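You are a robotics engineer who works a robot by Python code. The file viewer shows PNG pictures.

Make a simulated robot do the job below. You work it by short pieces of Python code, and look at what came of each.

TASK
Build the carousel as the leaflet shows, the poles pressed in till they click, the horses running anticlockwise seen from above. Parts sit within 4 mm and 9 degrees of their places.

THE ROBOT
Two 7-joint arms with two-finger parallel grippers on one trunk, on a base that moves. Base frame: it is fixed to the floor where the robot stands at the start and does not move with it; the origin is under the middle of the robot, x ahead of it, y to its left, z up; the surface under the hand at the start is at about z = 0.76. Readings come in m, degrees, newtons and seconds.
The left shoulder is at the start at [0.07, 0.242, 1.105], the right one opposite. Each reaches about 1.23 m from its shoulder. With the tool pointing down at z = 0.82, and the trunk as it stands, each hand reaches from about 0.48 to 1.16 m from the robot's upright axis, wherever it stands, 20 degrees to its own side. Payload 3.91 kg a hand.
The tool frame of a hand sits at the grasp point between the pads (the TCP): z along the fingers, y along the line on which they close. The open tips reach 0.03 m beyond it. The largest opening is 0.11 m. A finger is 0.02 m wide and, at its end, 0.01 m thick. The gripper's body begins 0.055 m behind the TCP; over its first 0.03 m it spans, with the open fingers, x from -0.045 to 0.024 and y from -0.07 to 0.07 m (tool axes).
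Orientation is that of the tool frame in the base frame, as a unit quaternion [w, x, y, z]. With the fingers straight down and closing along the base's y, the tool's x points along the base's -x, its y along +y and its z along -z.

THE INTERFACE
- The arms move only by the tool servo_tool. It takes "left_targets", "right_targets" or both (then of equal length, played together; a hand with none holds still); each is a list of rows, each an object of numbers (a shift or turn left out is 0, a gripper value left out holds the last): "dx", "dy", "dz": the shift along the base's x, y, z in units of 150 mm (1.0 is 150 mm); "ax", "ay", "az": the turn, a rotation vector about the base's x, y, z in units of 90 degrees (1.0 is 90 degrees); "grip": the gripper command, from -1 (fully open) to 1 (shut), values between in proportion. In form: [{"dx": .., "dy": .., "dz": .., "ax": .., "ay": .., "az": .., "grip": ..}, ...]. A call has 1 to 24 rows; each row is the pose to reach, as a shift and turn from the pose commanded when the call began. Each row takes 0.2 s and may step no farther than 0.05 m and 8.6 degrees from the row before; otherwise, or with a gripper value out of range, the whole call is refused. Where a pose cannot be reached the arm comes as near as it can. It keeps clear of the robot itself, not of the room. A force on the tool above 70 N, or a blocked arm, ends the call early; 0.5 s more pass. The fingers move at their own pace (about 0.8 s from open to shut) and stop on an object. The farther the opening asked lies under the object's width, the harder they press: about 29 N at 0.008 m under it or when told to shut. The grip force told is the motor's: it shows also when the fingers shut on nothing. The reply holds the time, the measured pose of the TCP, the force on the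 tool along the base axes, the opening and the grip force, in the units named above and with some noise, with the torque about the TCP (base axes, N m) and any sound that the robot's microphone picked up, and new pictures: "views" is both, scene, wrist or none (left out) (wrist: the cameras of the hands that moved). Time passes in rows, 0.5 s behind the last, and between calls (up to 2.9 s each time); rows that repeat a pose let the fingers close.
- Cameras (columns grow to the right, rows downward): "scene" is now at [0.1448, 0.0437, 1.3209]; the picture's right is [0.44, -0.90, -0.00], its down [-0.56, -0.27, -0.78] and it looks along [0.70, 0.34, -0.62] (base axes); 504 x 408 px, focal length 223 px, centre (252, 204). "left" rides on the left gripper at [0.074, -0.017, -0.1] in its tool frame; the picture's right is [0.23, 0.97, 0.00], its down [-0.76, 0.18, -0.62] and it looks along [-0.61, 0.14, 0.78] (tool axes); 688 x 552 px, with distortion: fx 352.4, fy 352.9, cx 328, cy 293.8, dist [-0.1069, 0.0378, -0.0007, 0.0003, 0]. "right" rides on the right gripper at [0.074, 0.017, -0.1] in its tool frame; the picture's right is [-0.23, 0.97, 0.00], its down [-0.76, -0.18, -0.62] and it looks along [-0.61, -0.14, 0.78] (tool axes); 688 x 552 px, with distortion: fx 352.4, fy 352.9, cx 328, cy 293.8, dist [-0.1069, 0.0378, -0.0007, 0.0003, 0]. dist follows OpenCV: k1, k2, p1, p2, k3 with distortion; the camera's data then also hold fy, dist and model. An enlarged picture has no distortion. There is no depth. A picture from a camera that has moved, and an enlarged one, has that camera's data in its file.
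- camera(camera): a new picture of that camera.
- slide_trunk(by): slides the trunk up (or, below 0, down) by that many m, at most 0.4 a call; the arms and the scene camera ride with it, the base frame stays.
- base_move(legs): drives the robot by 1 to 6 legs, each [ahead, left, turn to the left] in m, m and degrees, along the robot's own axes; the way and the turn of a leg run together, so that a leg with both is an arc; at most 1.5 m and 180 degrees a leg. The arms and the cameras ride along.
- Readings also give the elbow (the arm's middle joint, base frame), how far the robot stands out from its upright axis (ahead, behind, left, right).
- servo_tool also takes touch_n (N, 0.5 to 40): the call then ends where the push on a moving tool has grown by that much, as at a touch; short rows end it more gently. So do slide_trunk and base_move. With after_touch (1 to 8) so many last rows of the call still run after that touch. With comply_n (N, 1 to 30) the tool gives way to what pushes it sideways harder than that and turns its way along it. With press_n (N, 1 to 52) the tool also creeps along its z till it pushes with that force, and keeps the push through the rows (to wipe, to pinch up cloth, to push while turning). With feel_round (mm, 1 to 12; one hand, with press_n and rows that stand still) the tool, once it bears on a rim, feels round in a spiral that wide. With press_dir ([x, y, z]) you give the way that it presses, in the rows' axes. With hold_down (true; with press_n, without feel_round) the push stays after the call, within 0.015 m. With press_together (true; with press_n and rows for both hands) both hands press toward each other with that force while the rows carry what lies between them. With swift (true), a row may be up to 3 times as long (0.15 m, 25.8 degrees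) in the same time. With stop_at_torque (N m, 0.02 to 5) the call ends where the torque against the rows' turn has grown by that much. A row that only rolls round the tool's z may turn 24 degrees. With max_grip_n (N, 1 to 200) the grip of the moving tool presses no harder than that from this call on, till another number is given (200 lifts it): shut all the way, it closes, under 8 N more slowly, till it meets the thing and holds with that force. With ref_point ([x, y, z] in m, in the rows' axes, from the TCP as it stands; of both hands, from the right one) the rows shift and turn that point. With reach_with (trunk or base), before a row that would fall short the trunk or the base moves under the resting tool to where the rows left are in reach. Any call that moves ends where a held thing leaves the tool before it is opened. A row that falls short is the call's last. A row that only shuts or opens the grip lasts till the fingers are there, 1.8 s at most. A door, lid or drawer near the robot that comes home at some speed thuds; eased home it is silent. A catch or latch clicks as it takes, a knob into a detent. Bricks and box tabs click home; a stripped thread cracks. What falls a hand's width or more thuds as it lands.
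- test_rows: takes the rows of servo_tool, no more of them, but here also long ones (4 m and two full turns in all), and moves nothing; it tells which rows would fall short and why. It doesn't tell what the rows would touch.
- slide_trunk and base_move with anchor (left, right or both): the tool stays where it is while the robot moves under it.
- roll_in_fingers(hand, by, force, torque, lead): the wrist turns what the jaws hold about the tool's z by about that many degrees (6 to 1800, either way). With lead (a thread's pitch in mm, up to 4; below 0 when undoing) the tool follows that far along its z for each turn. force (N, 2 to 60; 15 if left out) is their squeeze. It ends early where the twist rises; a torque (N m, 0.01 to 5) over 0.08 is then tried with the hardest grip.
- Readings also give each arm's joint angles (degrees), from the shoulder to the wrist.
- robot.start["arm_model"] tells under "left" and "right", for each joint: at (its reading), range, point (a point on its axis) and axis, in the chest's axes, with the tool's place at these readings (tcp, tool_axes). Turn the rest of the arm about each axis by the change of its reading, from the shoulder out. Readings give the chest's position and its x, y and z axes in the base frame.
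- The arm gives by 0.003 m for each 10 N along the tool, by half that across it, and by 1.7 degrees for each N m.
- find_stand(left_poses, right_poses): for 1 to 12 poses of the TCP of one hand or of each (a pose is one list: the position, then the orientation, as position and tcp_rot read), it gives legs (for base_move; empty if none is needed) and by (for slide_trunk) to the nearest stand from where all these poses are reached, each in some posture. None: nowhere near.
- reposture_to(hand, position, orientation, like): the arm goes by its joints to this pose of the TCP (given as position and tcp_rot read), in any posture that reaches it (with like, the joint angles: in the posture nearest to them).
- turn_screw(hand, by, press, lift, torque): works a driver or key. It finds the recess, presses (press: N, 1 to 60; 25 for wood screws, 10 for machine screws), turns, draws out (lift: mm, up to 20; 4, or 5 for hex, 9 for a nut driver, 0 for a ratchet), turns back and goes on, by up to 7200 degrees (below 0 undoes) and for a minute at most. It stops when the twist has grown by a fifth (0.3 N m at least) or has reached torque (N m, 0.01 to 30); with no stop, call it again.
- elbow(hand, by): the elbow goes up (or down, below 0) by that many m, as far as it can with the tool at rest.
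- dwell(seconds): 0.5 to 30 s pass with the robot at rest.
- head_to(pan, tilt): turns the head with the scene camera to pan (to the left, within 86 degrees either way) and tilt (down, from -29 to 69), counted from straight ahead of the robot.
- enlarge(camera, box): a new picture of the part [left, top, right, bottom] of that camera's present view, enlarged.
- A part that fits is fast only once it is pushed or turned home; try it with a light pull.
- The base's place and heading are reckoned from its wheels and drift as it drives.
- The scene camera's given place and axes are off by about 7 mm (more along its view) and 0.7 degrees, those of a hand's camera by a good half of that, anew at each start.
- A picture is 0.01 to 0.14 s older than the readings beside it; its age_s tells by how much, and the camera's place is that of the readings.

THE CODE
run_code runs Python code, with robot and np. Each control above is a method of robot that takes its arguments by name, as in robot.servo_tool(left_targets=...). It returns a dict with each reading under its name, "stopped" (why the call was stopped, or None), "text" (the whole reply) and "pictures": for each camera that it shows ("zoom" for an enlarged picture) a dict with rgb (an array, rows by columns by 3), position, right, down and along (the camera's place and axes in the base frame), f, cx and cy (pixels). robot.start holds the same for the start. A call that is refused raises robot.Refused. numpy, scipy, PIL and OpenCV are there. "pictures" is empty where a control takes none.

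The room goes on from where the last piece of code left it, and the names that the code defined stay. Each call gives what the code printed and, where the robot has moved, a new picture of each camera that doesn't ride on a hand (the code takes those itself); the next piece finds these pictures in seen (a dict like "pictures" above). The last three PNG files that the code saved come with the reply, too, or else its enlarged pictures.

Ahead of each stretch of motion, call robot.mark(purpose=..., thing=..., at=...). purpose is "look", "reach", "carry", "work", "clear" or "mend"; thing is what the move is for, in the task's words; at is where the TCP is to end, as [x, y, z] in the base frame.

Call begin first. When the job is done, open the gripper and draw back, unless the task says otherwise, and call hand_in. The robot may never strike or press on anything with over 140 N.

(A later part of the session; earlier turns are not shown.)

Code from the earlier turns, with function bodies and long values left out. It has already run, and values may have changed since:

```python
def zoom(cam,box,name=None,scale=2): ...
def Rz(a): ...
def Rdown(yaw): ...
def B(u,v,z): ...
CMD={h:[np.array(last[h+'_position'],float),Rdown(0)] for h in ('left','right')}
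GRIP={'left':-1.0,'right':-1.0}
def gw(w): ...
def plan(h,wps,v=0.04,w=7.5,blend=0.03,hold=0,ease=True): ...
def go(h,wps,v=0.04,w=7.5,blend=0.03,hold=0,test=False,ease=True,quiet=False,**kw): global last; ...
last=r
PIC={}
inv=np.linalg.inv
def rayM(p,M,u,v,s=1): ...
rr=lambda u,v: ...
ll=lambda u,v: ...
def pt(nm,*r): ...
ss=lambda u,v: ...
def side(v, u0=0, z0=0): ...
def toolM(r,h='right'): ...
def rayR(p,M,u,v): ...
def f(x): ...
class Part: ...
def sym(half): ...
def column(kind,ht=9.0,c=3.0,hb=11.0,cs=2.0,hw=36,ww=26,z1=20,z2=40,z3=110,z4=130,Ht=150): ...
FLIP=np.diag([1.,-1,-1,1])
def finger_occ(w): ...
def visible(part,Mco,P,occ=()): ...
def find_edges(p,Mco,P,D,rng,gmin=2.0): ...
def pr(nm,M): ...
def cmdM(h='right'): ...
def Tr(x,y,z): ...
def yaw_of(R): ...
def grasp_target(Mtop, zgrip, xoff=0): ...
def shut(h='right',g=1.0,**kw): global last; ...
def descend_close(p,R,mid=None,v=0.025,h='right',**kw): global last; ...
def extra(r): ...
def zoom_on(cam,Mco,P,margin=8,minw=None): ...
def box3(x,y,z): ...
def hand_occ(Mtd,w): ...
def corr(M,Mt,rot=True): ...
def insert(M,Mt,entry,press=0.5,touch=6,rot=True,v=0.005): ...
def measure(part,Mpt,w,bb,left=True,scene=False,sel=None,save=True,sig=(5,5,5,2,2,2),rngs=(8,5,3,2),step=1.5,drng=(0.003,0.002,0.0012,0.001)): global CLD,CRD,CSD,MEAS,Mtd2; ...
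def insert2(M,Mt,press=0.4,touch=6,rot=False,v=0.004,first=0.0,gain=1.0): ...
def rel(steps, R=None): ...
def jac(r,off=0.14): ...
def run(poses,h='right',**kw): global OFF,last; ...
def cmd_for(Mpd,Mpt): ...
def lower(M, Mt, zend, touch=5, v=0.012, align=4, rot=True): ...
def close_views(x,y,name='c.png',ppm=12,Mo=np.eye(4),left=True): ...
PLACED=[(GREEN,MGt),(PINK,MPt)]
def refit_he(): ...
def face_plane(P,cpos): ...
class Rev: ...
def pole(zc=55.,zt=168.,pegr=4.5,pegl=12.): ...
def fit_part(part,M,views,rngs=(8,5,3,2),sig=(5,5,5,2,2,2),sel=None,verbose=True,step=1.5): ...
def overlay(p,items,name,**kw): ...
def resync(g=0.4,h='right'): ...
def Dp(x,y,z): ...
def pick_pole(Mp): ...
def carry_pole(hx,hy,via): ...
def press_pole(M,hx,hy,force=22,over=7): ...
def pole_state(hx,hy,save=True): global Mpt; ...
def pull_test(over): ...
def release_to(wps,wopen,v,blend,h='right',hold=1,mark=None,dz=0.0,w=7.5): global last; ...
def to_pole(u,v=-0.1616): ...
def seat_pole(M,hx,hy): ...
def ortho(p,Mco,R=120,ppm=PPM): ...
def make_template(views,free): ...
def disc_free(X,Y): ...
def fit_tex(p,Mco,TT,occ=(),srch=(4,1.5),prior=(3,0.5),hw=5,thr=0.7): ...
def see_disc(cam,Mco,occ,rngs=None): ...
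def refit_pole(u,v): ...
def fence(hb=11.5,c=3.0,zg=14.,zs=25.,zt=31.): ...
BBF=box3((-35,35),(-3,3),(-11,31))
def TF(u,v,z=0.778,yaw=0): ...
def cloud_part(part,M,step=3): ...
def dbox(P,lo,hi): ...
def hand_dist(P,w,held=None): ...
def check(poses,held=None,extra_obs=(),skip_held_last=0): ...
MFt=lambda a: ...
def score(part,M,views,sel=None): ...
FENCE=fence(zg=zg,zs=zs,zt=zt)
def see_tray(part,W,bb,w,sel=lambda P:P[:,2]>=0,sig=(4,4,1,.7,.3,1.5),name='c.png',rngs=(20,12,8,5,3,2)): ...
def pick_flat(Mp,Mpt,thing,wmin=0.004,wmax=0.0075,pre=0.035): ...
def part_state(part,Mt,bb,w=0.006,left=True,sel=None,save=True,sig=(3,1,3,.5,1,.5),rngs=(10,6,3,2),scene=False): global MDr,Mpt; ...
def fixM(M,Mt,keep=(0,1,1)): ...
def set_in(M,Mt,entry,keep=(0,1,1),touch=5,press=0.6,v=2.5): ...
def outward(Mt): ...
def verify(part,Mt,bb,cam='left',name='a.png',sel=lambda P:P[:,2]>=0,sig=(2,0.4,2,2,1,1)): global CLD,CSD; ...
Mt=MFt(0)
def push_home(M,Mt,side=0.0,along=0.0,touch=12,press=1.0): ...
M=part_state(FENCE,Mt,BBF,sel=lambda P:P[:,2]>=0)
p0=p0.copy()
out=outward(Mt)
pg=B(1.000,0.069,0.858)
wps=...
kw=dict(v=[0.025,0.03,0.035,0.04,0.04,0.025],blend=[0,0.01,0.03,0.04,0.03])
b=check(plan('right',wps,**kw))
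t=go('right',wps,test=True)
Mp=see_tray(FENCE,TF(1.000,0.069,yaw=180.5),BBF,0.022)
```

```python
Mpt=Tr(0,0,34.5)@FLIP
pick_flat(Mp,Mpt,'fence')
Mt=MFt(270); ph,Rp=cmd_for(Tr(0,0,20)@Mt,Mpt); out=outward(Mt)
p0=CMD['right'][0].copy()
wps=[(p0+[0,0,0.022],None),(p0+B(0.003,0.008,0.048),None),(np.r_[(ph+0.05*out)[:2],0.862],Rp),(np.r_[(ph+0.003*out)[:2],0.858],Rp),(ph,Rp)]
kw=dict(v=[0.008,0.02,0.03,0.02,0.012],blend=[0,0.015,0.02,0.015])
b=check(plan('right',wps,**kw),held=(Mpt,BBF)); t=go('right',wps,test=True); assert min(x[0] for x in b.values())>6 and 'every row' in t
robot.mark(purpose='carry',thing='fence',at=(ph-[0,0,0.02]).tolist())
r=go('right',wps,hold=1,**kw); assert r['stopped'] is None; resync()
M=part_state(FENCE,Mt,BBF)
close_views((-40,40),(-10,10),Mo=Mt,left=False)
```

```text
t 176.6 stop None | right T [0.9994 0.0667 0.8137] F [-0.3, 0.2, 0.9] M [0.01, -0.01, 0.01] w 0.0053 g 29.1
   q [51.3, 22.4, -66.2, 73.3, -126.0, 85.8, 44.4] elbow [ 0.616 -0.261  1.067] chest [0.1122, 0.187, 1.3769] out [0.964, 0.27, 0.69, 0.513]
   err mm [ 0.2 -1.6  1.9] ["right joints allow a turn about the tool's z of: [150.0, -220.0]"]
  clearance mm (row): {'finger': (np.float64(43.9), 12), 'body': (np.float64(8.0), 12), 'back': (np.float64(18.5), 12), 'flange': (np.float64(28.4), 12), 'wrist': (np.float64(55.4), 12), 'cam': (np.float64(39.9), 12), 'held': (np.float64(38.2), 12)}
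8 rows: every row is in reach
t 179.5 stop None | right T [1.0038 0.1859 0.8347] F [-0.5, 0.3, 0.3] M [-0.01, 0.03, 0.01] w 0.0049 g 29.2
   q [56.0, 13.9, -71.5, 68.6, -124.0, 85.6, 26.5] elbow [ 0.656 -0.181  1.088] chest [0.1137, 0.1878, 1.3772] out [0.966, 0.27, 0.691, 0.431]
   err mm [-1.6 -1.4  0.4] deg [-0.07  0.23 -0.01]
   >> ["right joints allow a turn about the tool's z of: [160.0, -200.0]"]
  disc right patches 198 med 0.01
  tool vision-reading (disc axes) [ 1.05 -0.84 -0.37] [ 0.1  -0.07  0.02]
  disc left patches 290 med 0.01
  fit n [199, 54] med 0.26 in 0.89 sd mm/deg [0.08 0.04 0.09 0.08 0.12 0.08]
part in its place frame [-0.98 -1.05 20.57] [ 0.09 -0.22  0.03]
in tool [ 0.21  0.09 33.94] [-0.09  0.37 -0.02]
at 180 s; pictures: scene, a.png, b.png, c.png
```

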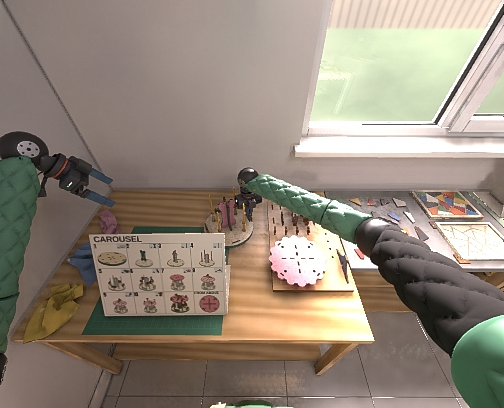

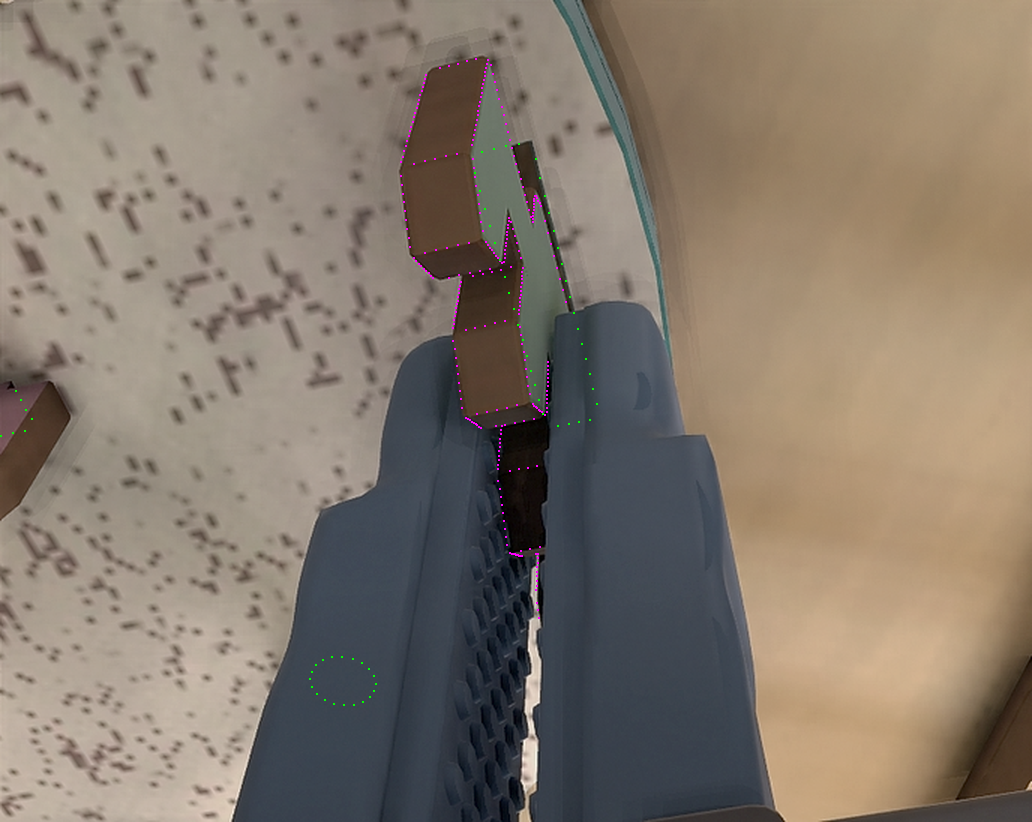

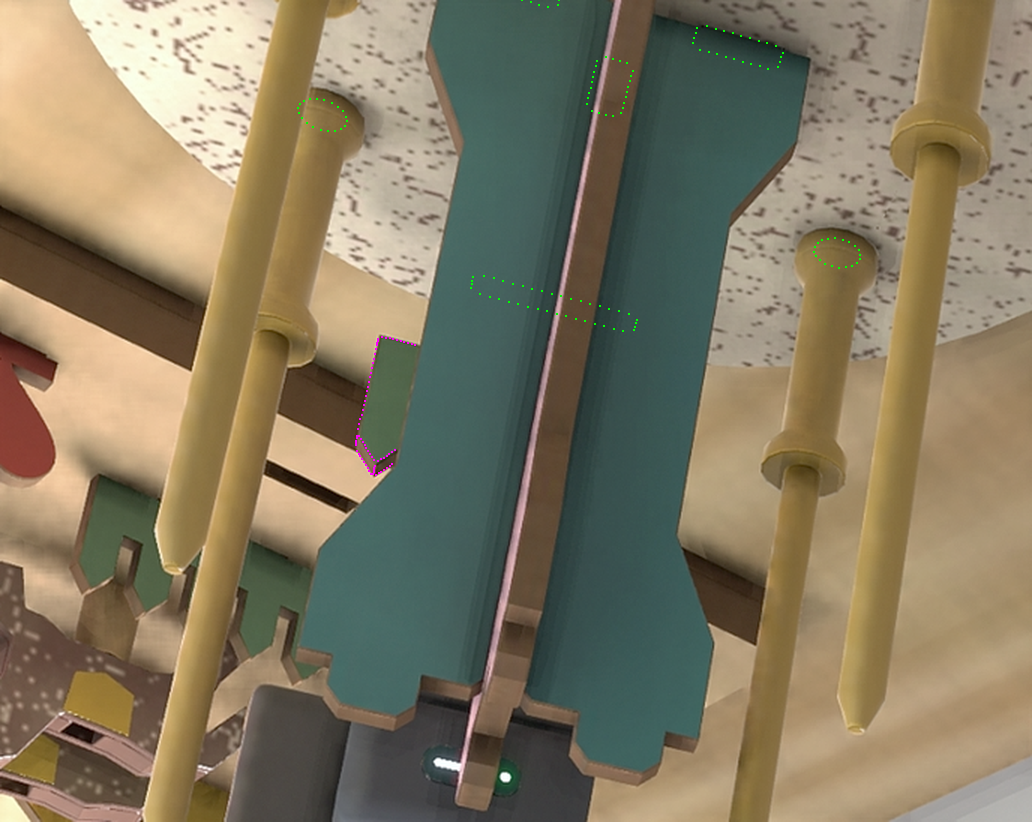

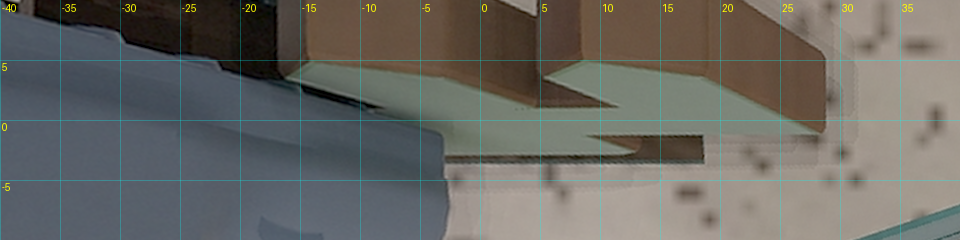

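```python
robot.mark(purpose='work',thing='fence',at=(CMD['right'][0]-[0,0,0.0205]).tolist())
r=set_in(M,Mt,11.5,touch=8,press=1.0)
M=part_state(FENCE,Mt,BBF,sel=lambda P:P[:,2]>=0)
```

```text
t 181.3 stop stopped in row 6 (right hand): the force on the tool changed by as much as was asked; the commanded pose now lies on the row's line, as far along as the tool got | right T [1.0054 0.1877 0.825 ] F [0.3, -0.4, 0.0] M [-0.01, -0.01, -0.01] w 0.0049 g 29.3
   q [55.2, 13.2, -70.8, 67.3, -125.0, 85.2, 25.8] elbow [ 0.653 -0.173  1.084] chest [0.1131, 0.1867, 1.3786] out [0.967, 0.27, 0.69, 0.425]
   err mm [-0.  -0.3  0. ] []
  disc right patches 161 med 0.01
  tool vision-reading (disc axes) [-0.44 -0.39 -0.54] [ 0.05  0.04 -0.04]
  disc left patches 290 med 0.01
  fit n [183, 51] med 0.27 in 0.86 sd mm/deg [0.08 0.07 0.11 0.12 0.12 0.08]
part in its place frame [ 0.12  0.17 10.68] [ 0.05 -0.25 -0.03]
in tool [ 0.23  0.1  33.88] [-0.15  0.37 -0.01]
at 181 s; pictures: scene, a.png, b.png
```

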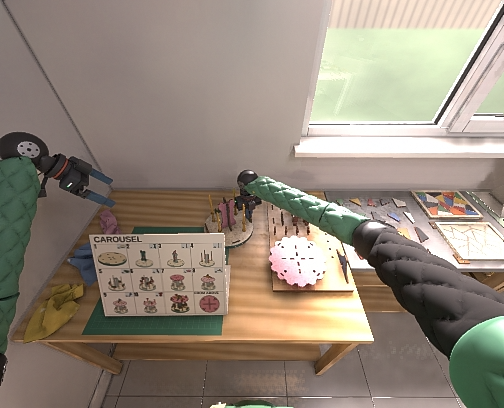

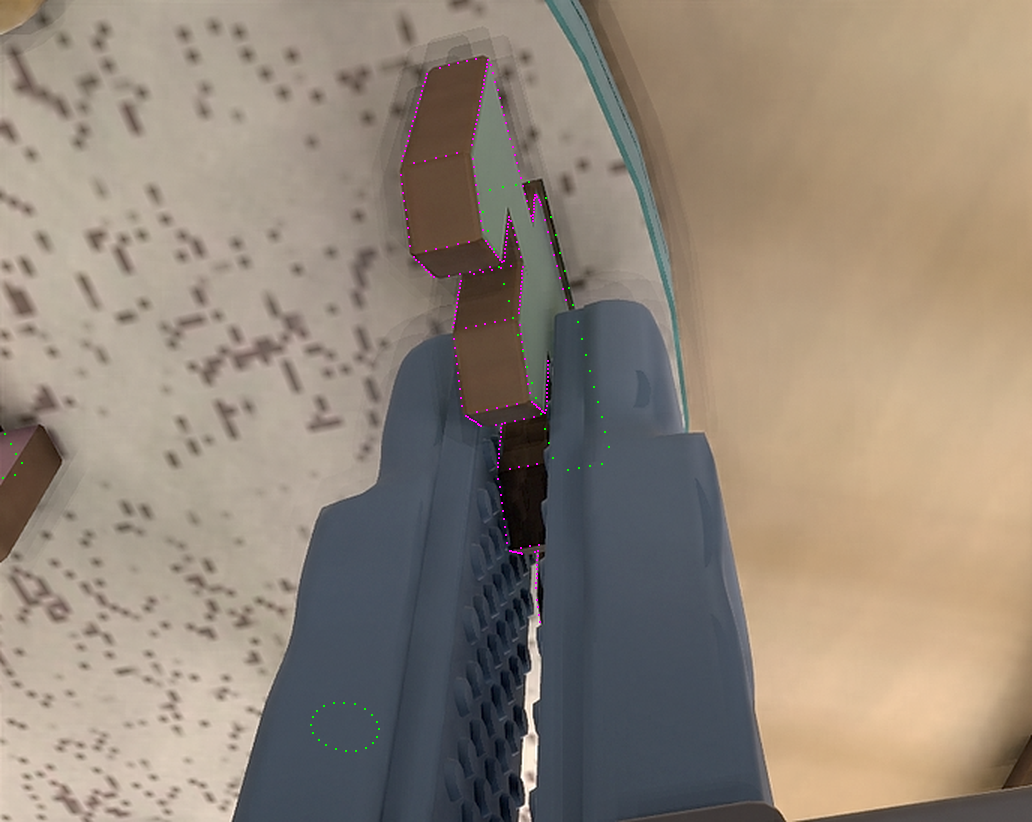

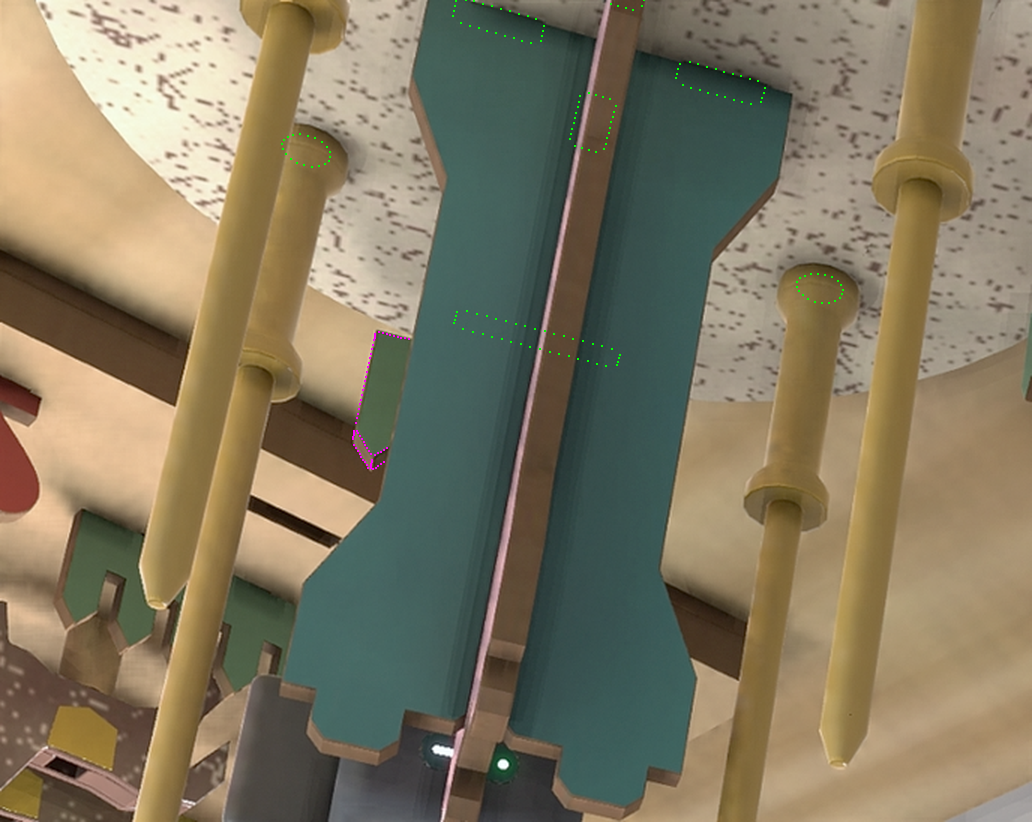

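```python
r=push_home(M,Mt,side=-0.1)
M=part_state(FENCE,Mt,BBF,sel=lambda P:P[:,2]>=0)
```

```text
t 182.8 stop None | right T [1.0063 0.1867 0.8149] F [-1.0, -0.1, 2.7] M [-0.03, 0.08, -0.03] w 0.0049 g 29.0
   q [54.9, 12.9, -71.0, 66.2, -125.2, 84.3, 25.3] elbow [ 0.651 -0.171  1.081] chest [0.1129, 0.1874, 1.3783] out [0.967, 0.27, 0.69, 0.422]
   err mm [ 1.  -1.   1.6] []
  disc right patches 149 med 0.02
  tool vision-reading (disc axes) [-0.53  0.48 -0.25] [ 0.05 -0.03 -0.04]
  disc left patches 290 med 0.01
  fit n [182, 52] med 0.32 in 0.85 sd mm/deg [0.08 0.07 0.11 0.13 0.13 0.08]
part in its place frame [ 0.31 -0.35  0.79] [ 0.09 -0.22 -0.06]
in tool [ 0.26  0.12 33.82] [-0.15  0.38  0.  ]
at 183 s; pictures: scene, a.png, b.png
```

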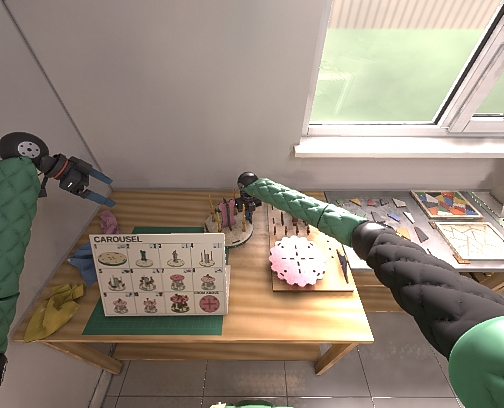

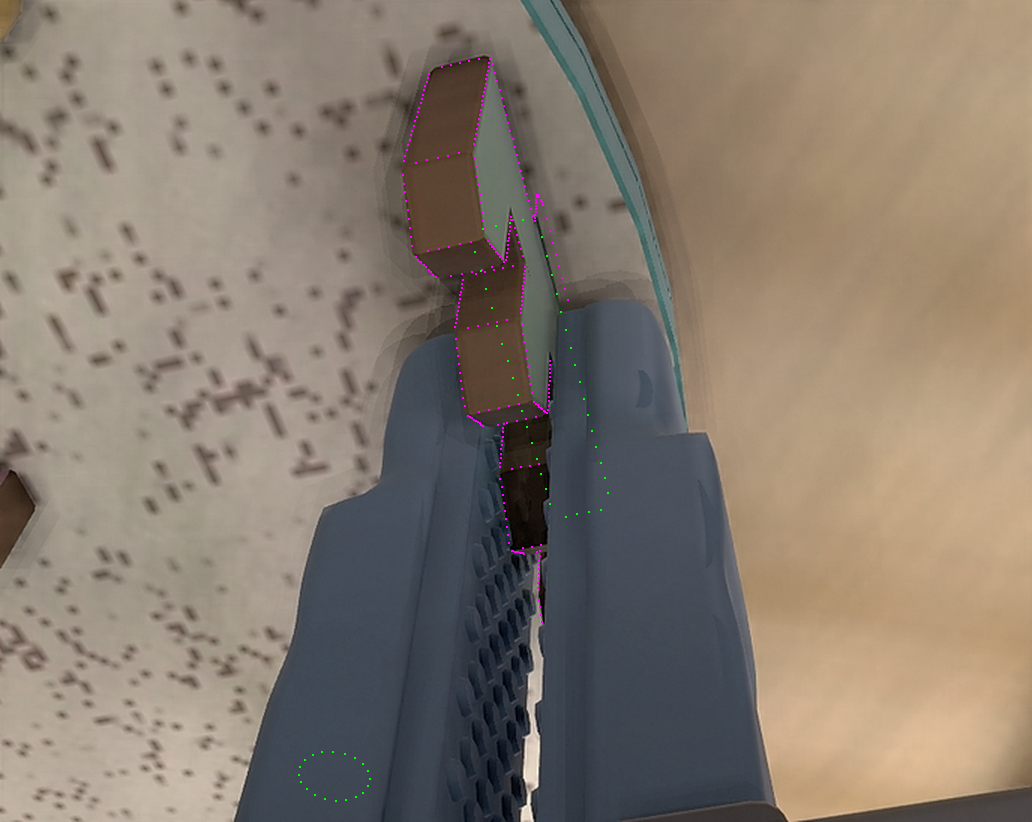

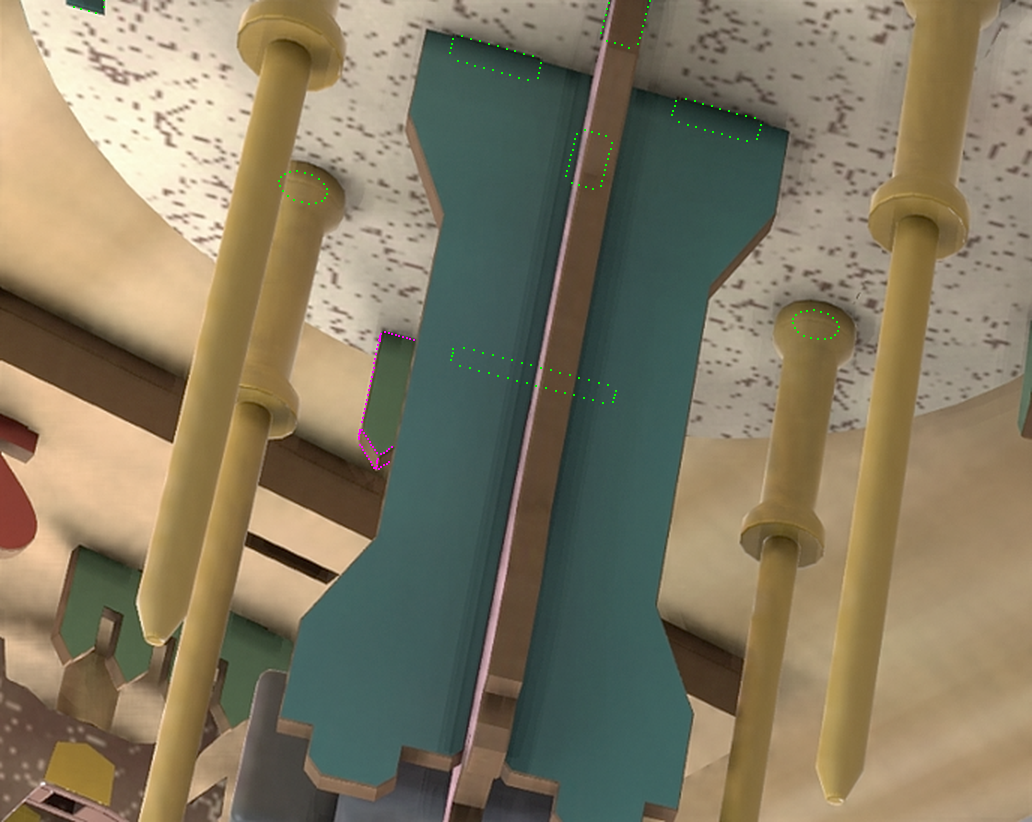

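```python
p0,R0_=CMD['right']; p0=p0.copy(); out=outward(Mt); pg=B(1.000,0.029,0.858)
wps=[(p0+[0,0,0.034],None),(p0+[0,0,0.055]+0.003*out,None),(np.r_[(p0+0.055*out)[:2],0.875],None),(pg+B(0,0.008,0.017),Rdown(12-179.5)),(pg,None)]
kw=dict(v=[0.02,0.025,0.03,0.03,0.02],blend=[0,0.012,0.03,0.015])
GRIP['right']=gw(0.022); b=check(plan('right',wps,**kw)); t=go('right',wps,test=True); GRIP['right']=1.0; assert min(x[0] for x in b.values())>6 and 'every row' in t
robot.mark(purpose='clear',thing='fence',at=(p0+[0,0,0.055]+0.05*out).tolist())
release_to(wps,0.022,dz=0,mark=dict(purpose='reach',thing='fence',at=(pg-[0,0,0.045]).tolist()),**kw)
PLACED.append((FENCE,Mt))
Mp=see_tray(FENCE,TF(1.000,0.029,yaw=180.5),BBF,0.022)
PIC['horse_r']=zoom('right',[430,20,688,300],'b.png',1.5); WT_horse=toolM(last)
verify(FENCE,Mt,BBF,cam='scene')
```

```text
clearance mm (row): {'finger': (np.float64(37.3), 0), 'body': (np.float64(7.3), 0), 'back': (np.float64(18.1), 0), 'flange': (np.float64(25.3), 0), 'wrist': (np.float64(42.3), 0), 'cam': (np.float64(37.4), 0)}
8 rows: every row is in reach
opened 0.0222 [-0.6, 0.8, -0.1] None []
t 186.0 stop None | right T [1.001  0.0297 0.8575] F [0.5, 0.2, 0.1] M [0.0, 0.01, -0.01] w 0.0222 g 0.1
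   q [52.4, 26.6, -64.5, 77.9, -123.8, 88.4, 43.5] elbow [ 0.613 -0.298  1.09 ] chest [0.1133, 0.1853, 1.3784] out [0.965, 0.27, 0.689, 0.551]
   err mm [ 0.8  0.9 -0.5] deg [-0.13  0.1   0.24]
   >> ["right joints allow a turn about the tool's z of: [150.0, -220.0]"]
  fit n [347] med 0.3 in 0.91 sd mm/deg [0.12 0.05 0.2  0.1  0.12 0.04]
in tool [-0.88  0.79 78.81] [0.05 0.12 0.16]
in table [999.91  28.8  778.69] [  -0.01   -0.08 -179.42]
  disc scene patches 294 med 0.01
  fit n [291] med 0.26 in 0.96 sd mm/deg [0.48 0.17 0.54 0.43 0.33 0.19]
placed [ 0.11 -0.07  0.64] [ 0.2   0.1  -0.11]
at 186 s; pictures: scene, c.png, b.png, a.png
```

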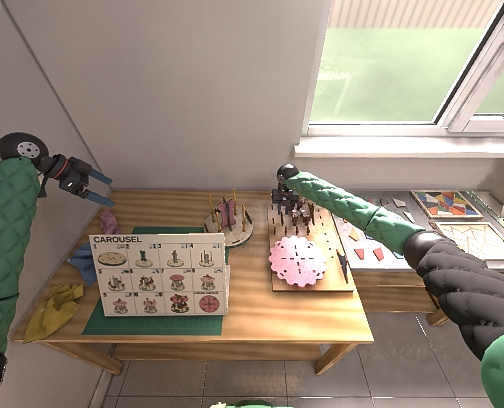

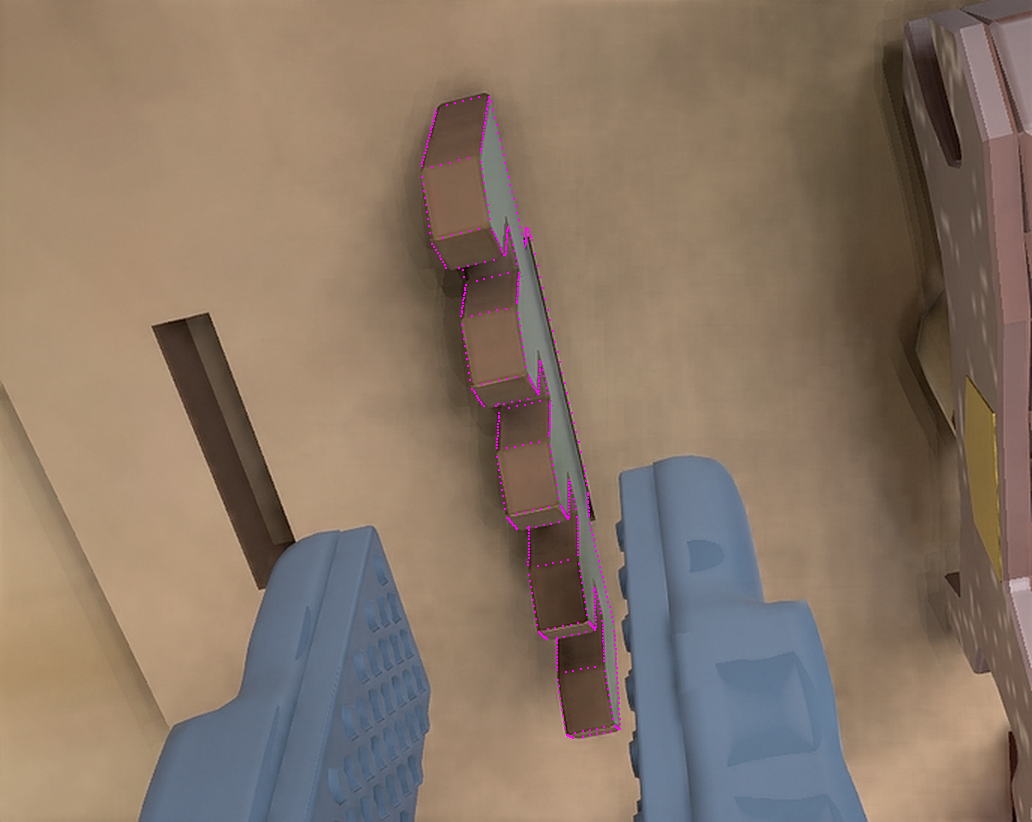

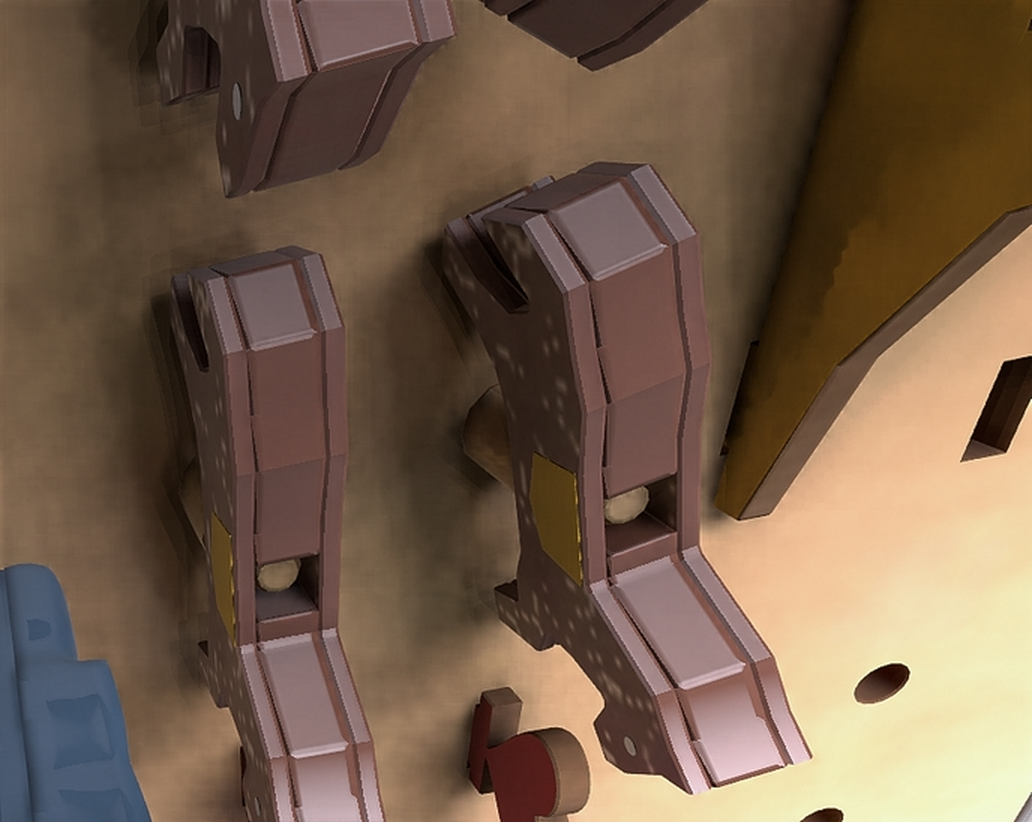

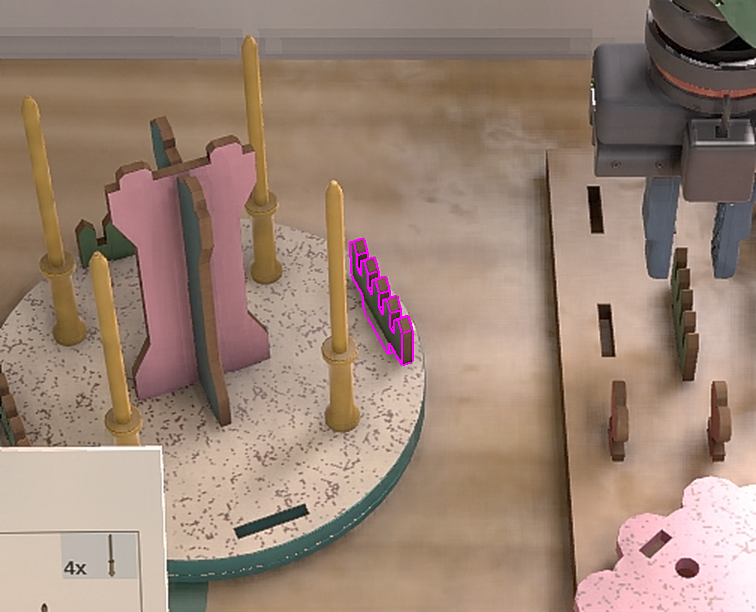

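```python
Mpt=Tr(0,0,34.5)@FLIP
pick_flat(Mp,Mpt,'fence')
Mt=MFt(180); ph,Rp=cmd_for(Tr(0,0,20)@Mt,Mpt); out=outward(Mt)
p0=CMD['right'][0].copy()
wps=[(p0+[0,0,0.022],None),(p0+B(-0.002,0.004,0.066),None),(B(0.87,0.125,0.88),Rz(12)@Rp),(np.r_[(ph+0.035*out)[:2],0.868],Rp),(np.r_[(ph+0.003*out)[:2],0.858],Rp),(ph,Rp)]
kw=dict(v=[0.008,0.025,0.035,0.035,0.02,0.012],blend=[0,0.02,0.05,0.025,0.012])
b=check(plan('right',wps,**kw),held=(Mpt,BBF)); t=go('right',wps,test=True); assert min(x[0] for x in b.values())>6 and 'every row' in t
robot.mark(purpose='carry',thing='fence',at=(ph-[0,0,0.02]).tolist())
r=go('right',wps,hold=1,**kw); assert r['stopped'] is None; resync()
M=part_state(FENCE,Mt,BBF)
close_views((-40,40),(-10,10),Mo=Mt)
```

```text
t 187.9 stop None | right T [0.9998 0.0287 0.8145] F [-0.7, 1.0, 0.6] M [0.01, -0.04, 0.02] w 0.0055 g 29.1
   q [50.9, 25.6, -65.6, 74.6, -125.0, 85.2, 42.4] elbow [ 0.606 -0.288  1.074] chest [0.1131, 0.1852, 1.3784] out [0.963, 0.27, 0.689, 0.542]
   err mm [0.2 0.1 1.1] ["right joints allow a turn about the tool's z of: [150.0, -220.0]"]
  clearance mm (row): {'finger': (np.float64(43.9), 18), 'body': (np.float64(8.0), 18), 'back': (np.float64(18.5), 18), 'flange': (np.float64(28.4), 18), 'wrist': (np.float64(55.4), 18), 'cam': (np.float64(39.9), 18), 'held': (np.float64(38.2), 18)}
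14 rows: every row is in reach
t 192.1 stop None | right T [0.8727 0.2374 0.8344] F [0.1, -0.1, 0.3] M [-0.01, 0.02, -0.01] w 0.0055 g 29.2
   q [42.8, 13.5, -62.5, 86.5, -136.9, 96.3, 124.3] elbow [ 0.585 -0.18   1.   ] chest [0.1122, 0.1871, 1.3797] out [0.796, 0.27, 0.69, 0.425]
   err mm [-0.6 -0.1 -0.1] deg [0.05 0.11 0.37]
   >> ["right joints allow a turn about the tool's z of: [60.0, -310.0]"]
  disc right patches 196 med 0.01
  tool vision-reading (disc axes) [-1.31 -0.63 -0.1 ] [-0.04 -0.13 -0.15]
  disc left patches 283 med 0.01
  fit n [200, 167] med 0.3 in 0.87 sd mm/deg [0.12 0.04 0.08 0.08 0.18 0.04]
part in its place frame [ 0.86 -1.83 19.34] [0.02 0.01 0.32]
in tool [ 0.53 -0.03 34.91] [-0.05  0.07 -0.1 ]
at 192 s; pictures: scene, a.png, b.png, c.png
```

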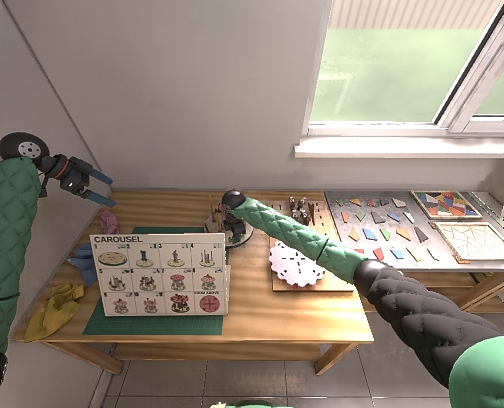

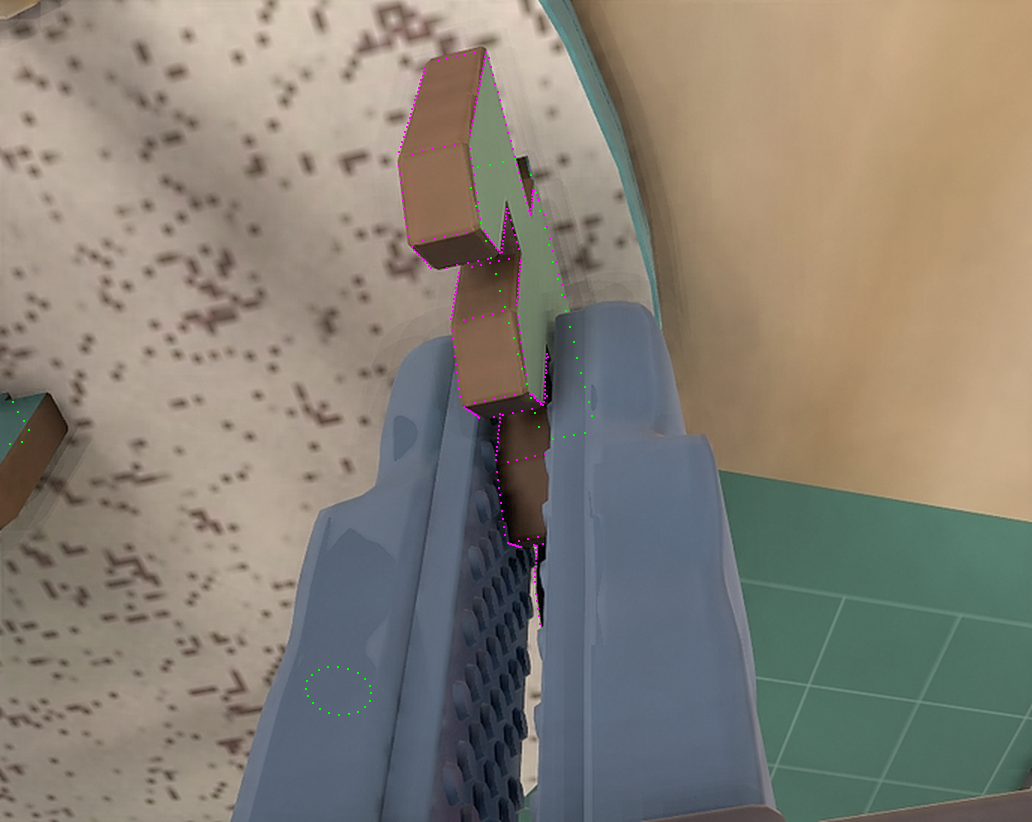

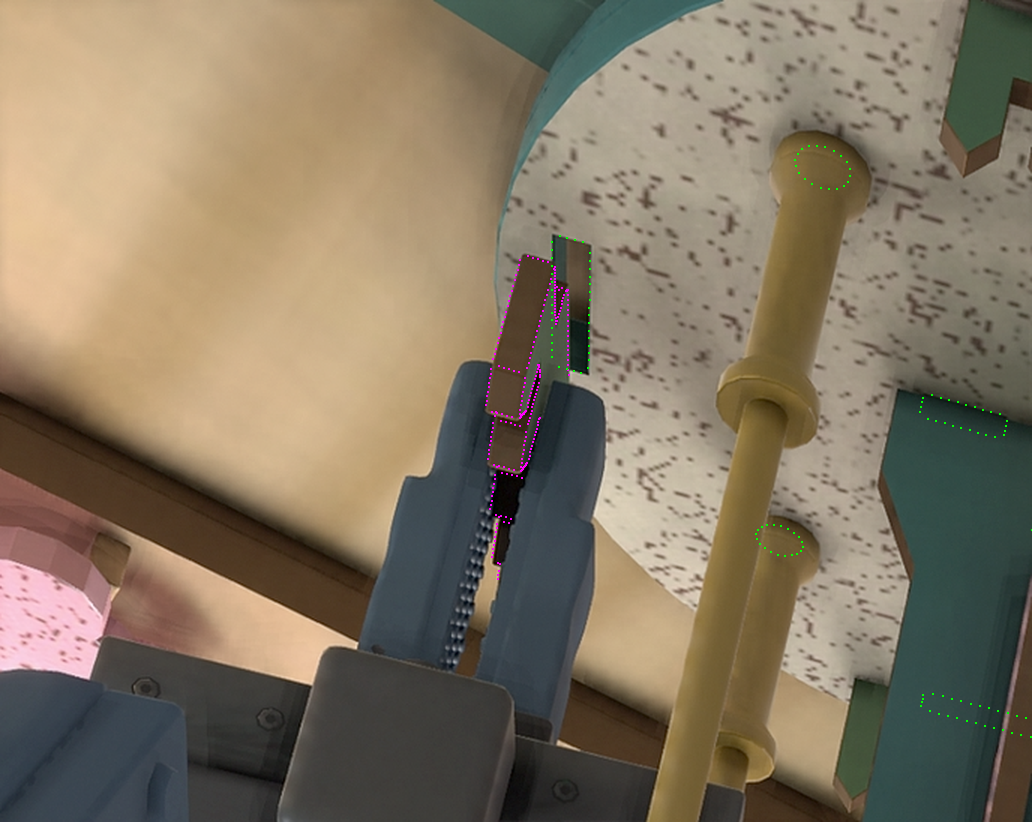

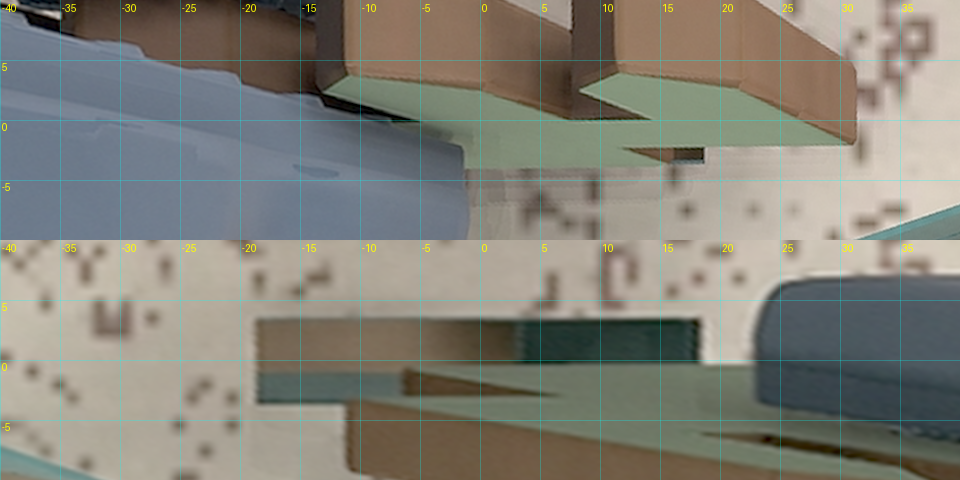

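```python
robot.mark(purpose='work',thing='fence',at=(CMD['right'][0]-[0,0,0.019]).tolist())
r=set_in(M,Mt,11.5,touch=9,press=0.8)
M=part_state(FENCE,Mt,BBF,sel=lambda P:P[:,2]>=0)
```

```text
t 193.9 stop stopped in row 6 (right hand): the force on the tool changed by as much as was asked; the commanded pose now lies on the row's line, as far along as the tool got | right T [0.8754 0.2397 0.8269] F [-0.4, -0.6, 2.7] M [-0.01, -0.01, -0.01] w 0.0055 g 29.5
   q [42.7, 13.0, -62.7, 85.3, -137.1, 95.7, 124.4] elbow [ 0.586 -0.176  1.   ] chest [0.1122, 0.187, 1.3797] out [0.799, 0.27, 0.69, 0.421]
   err mm [0.7 0.9 0. ] []
  disc right patches 168 med 0.01
  tool vision-reading (disc axes) [-0.45 -0.59  0.62] [-0.1  -0.19 -0.  ]
  disc left patches 273 med 0.01
  fit n [184, 153] med 0.33 in 0.87 sd mm/deg [0.12 0.04 0.08 0.1  0.18 0.04]
part in its place frame [ 0.1   1.88 12.98] [-0.14  0.09 -0.15]
in tool [ 0.62  0.04 34.54] [-0.12 -0.03 -0.13]
at 194 s; pictures: scene, a.png, b.png
```

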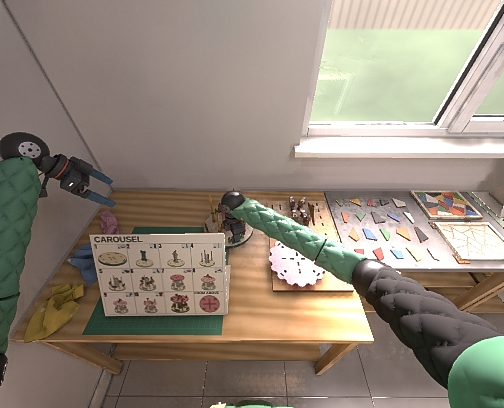

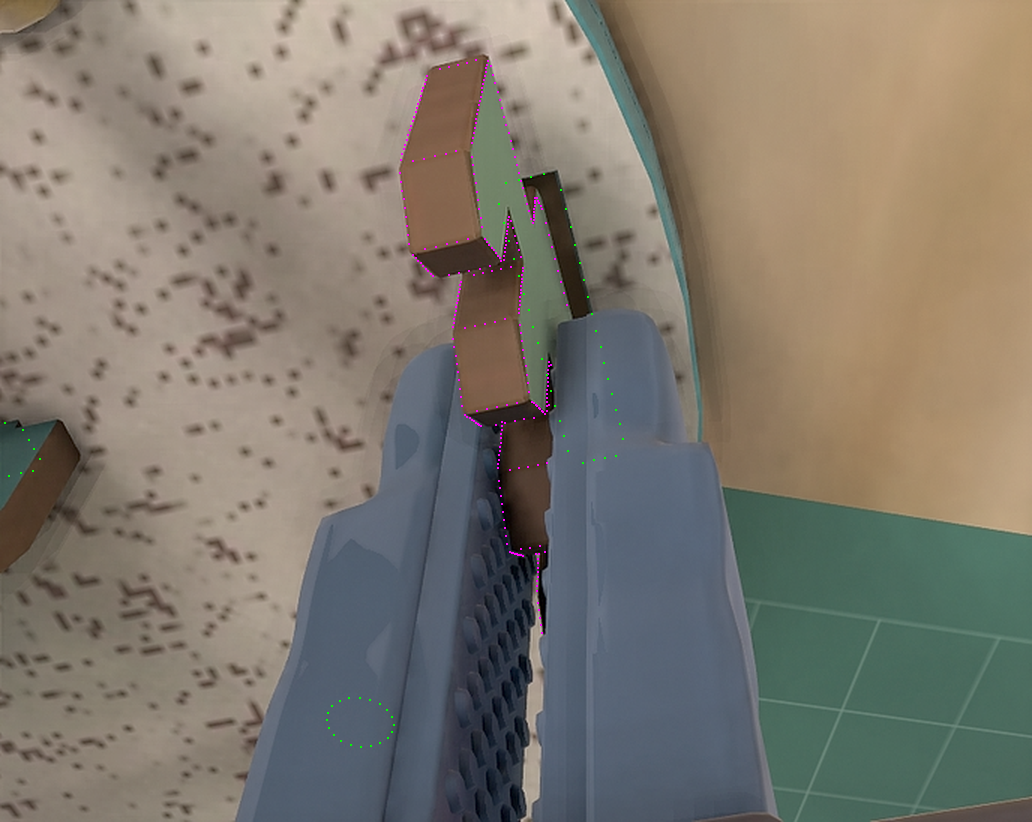

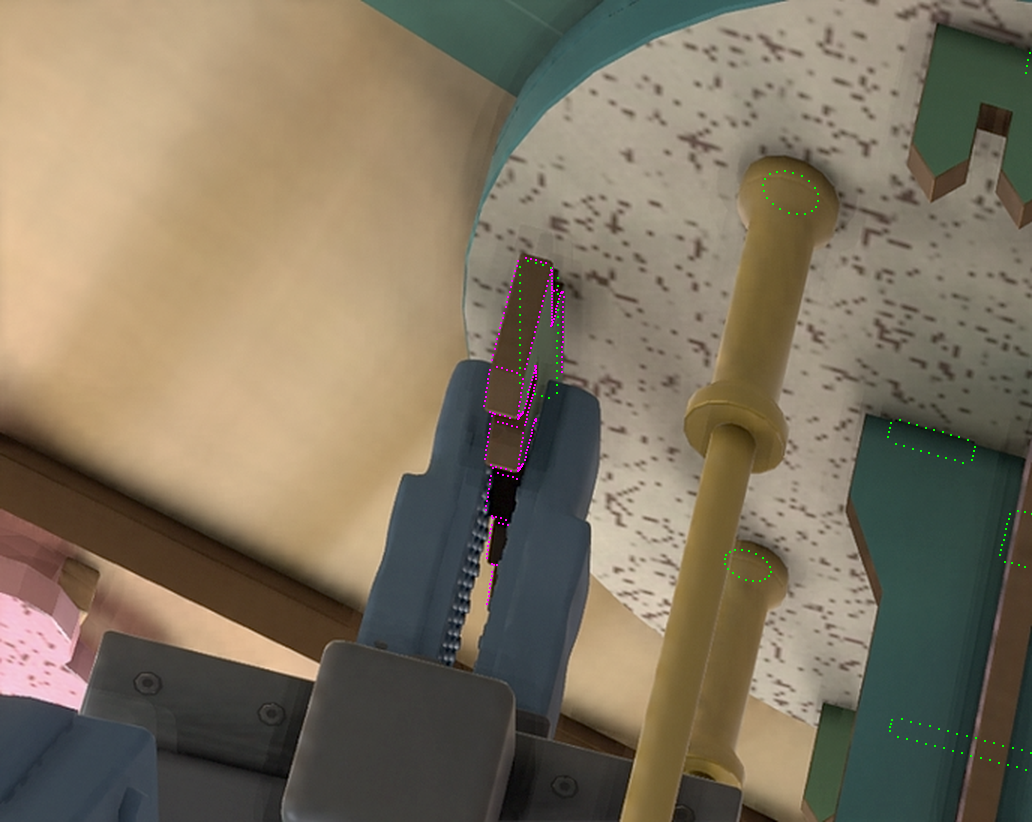

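```python
def sweep(Mt,ys,xs=0.0,press=3,R=None):
    return run(rel([tuple(Mt[:3,:3]@[xs,y,0]) for y in ys],R),press_n=press)
r=sweep(Mt,[-0.3,-0.6,-0.9,-1.1,-1.3,-1.5,-1.7,-1.9,-2.1,-2.2,-2.2,-1.8,-1.5,-1.5],press=3.5)
M=part_state(FENCE,Mt,BBF,sel=lambda P:P[:,2]>=0)
```

```text
t 197.1 stop None | right T [0.8742 0.2379 0.8237] F [-0.8, 0.0, -0.2] M [0.01, -0.02, 0.01] w 0.0055 g 29.0
   q [42.5, 13.1, -62.8, 85.3, -137.2, 95.4, 124.4] elbow [ 0.581 -0.177  0.997] chest [0.1123, 0.1872, 1.3797] out [0.798, 0.27, 0.69, 0.422]
   err mm [ 1.2 -0.2  0. ] []
  disc right patches 161 med 0.01
  tool vision-reading (disc axes) [-0.32  0.81 -0.65] [-0.08 -0.18  0.01]
  disc left patches 272 med 0.01
  fit n [180, 154] med 0.34 in 0.88 sd mm/deg [0.11 0.04 0.07 0.1  0.17 0.04]
part in its place frame [0.06 0.1  8.86] [-0.09  0.1  -0.13]
in tool [ 0.64  0.03 34.47] [-0.05 -0.02 -0.14]
at 197 s; pictures: scene, a.png, b.png
```

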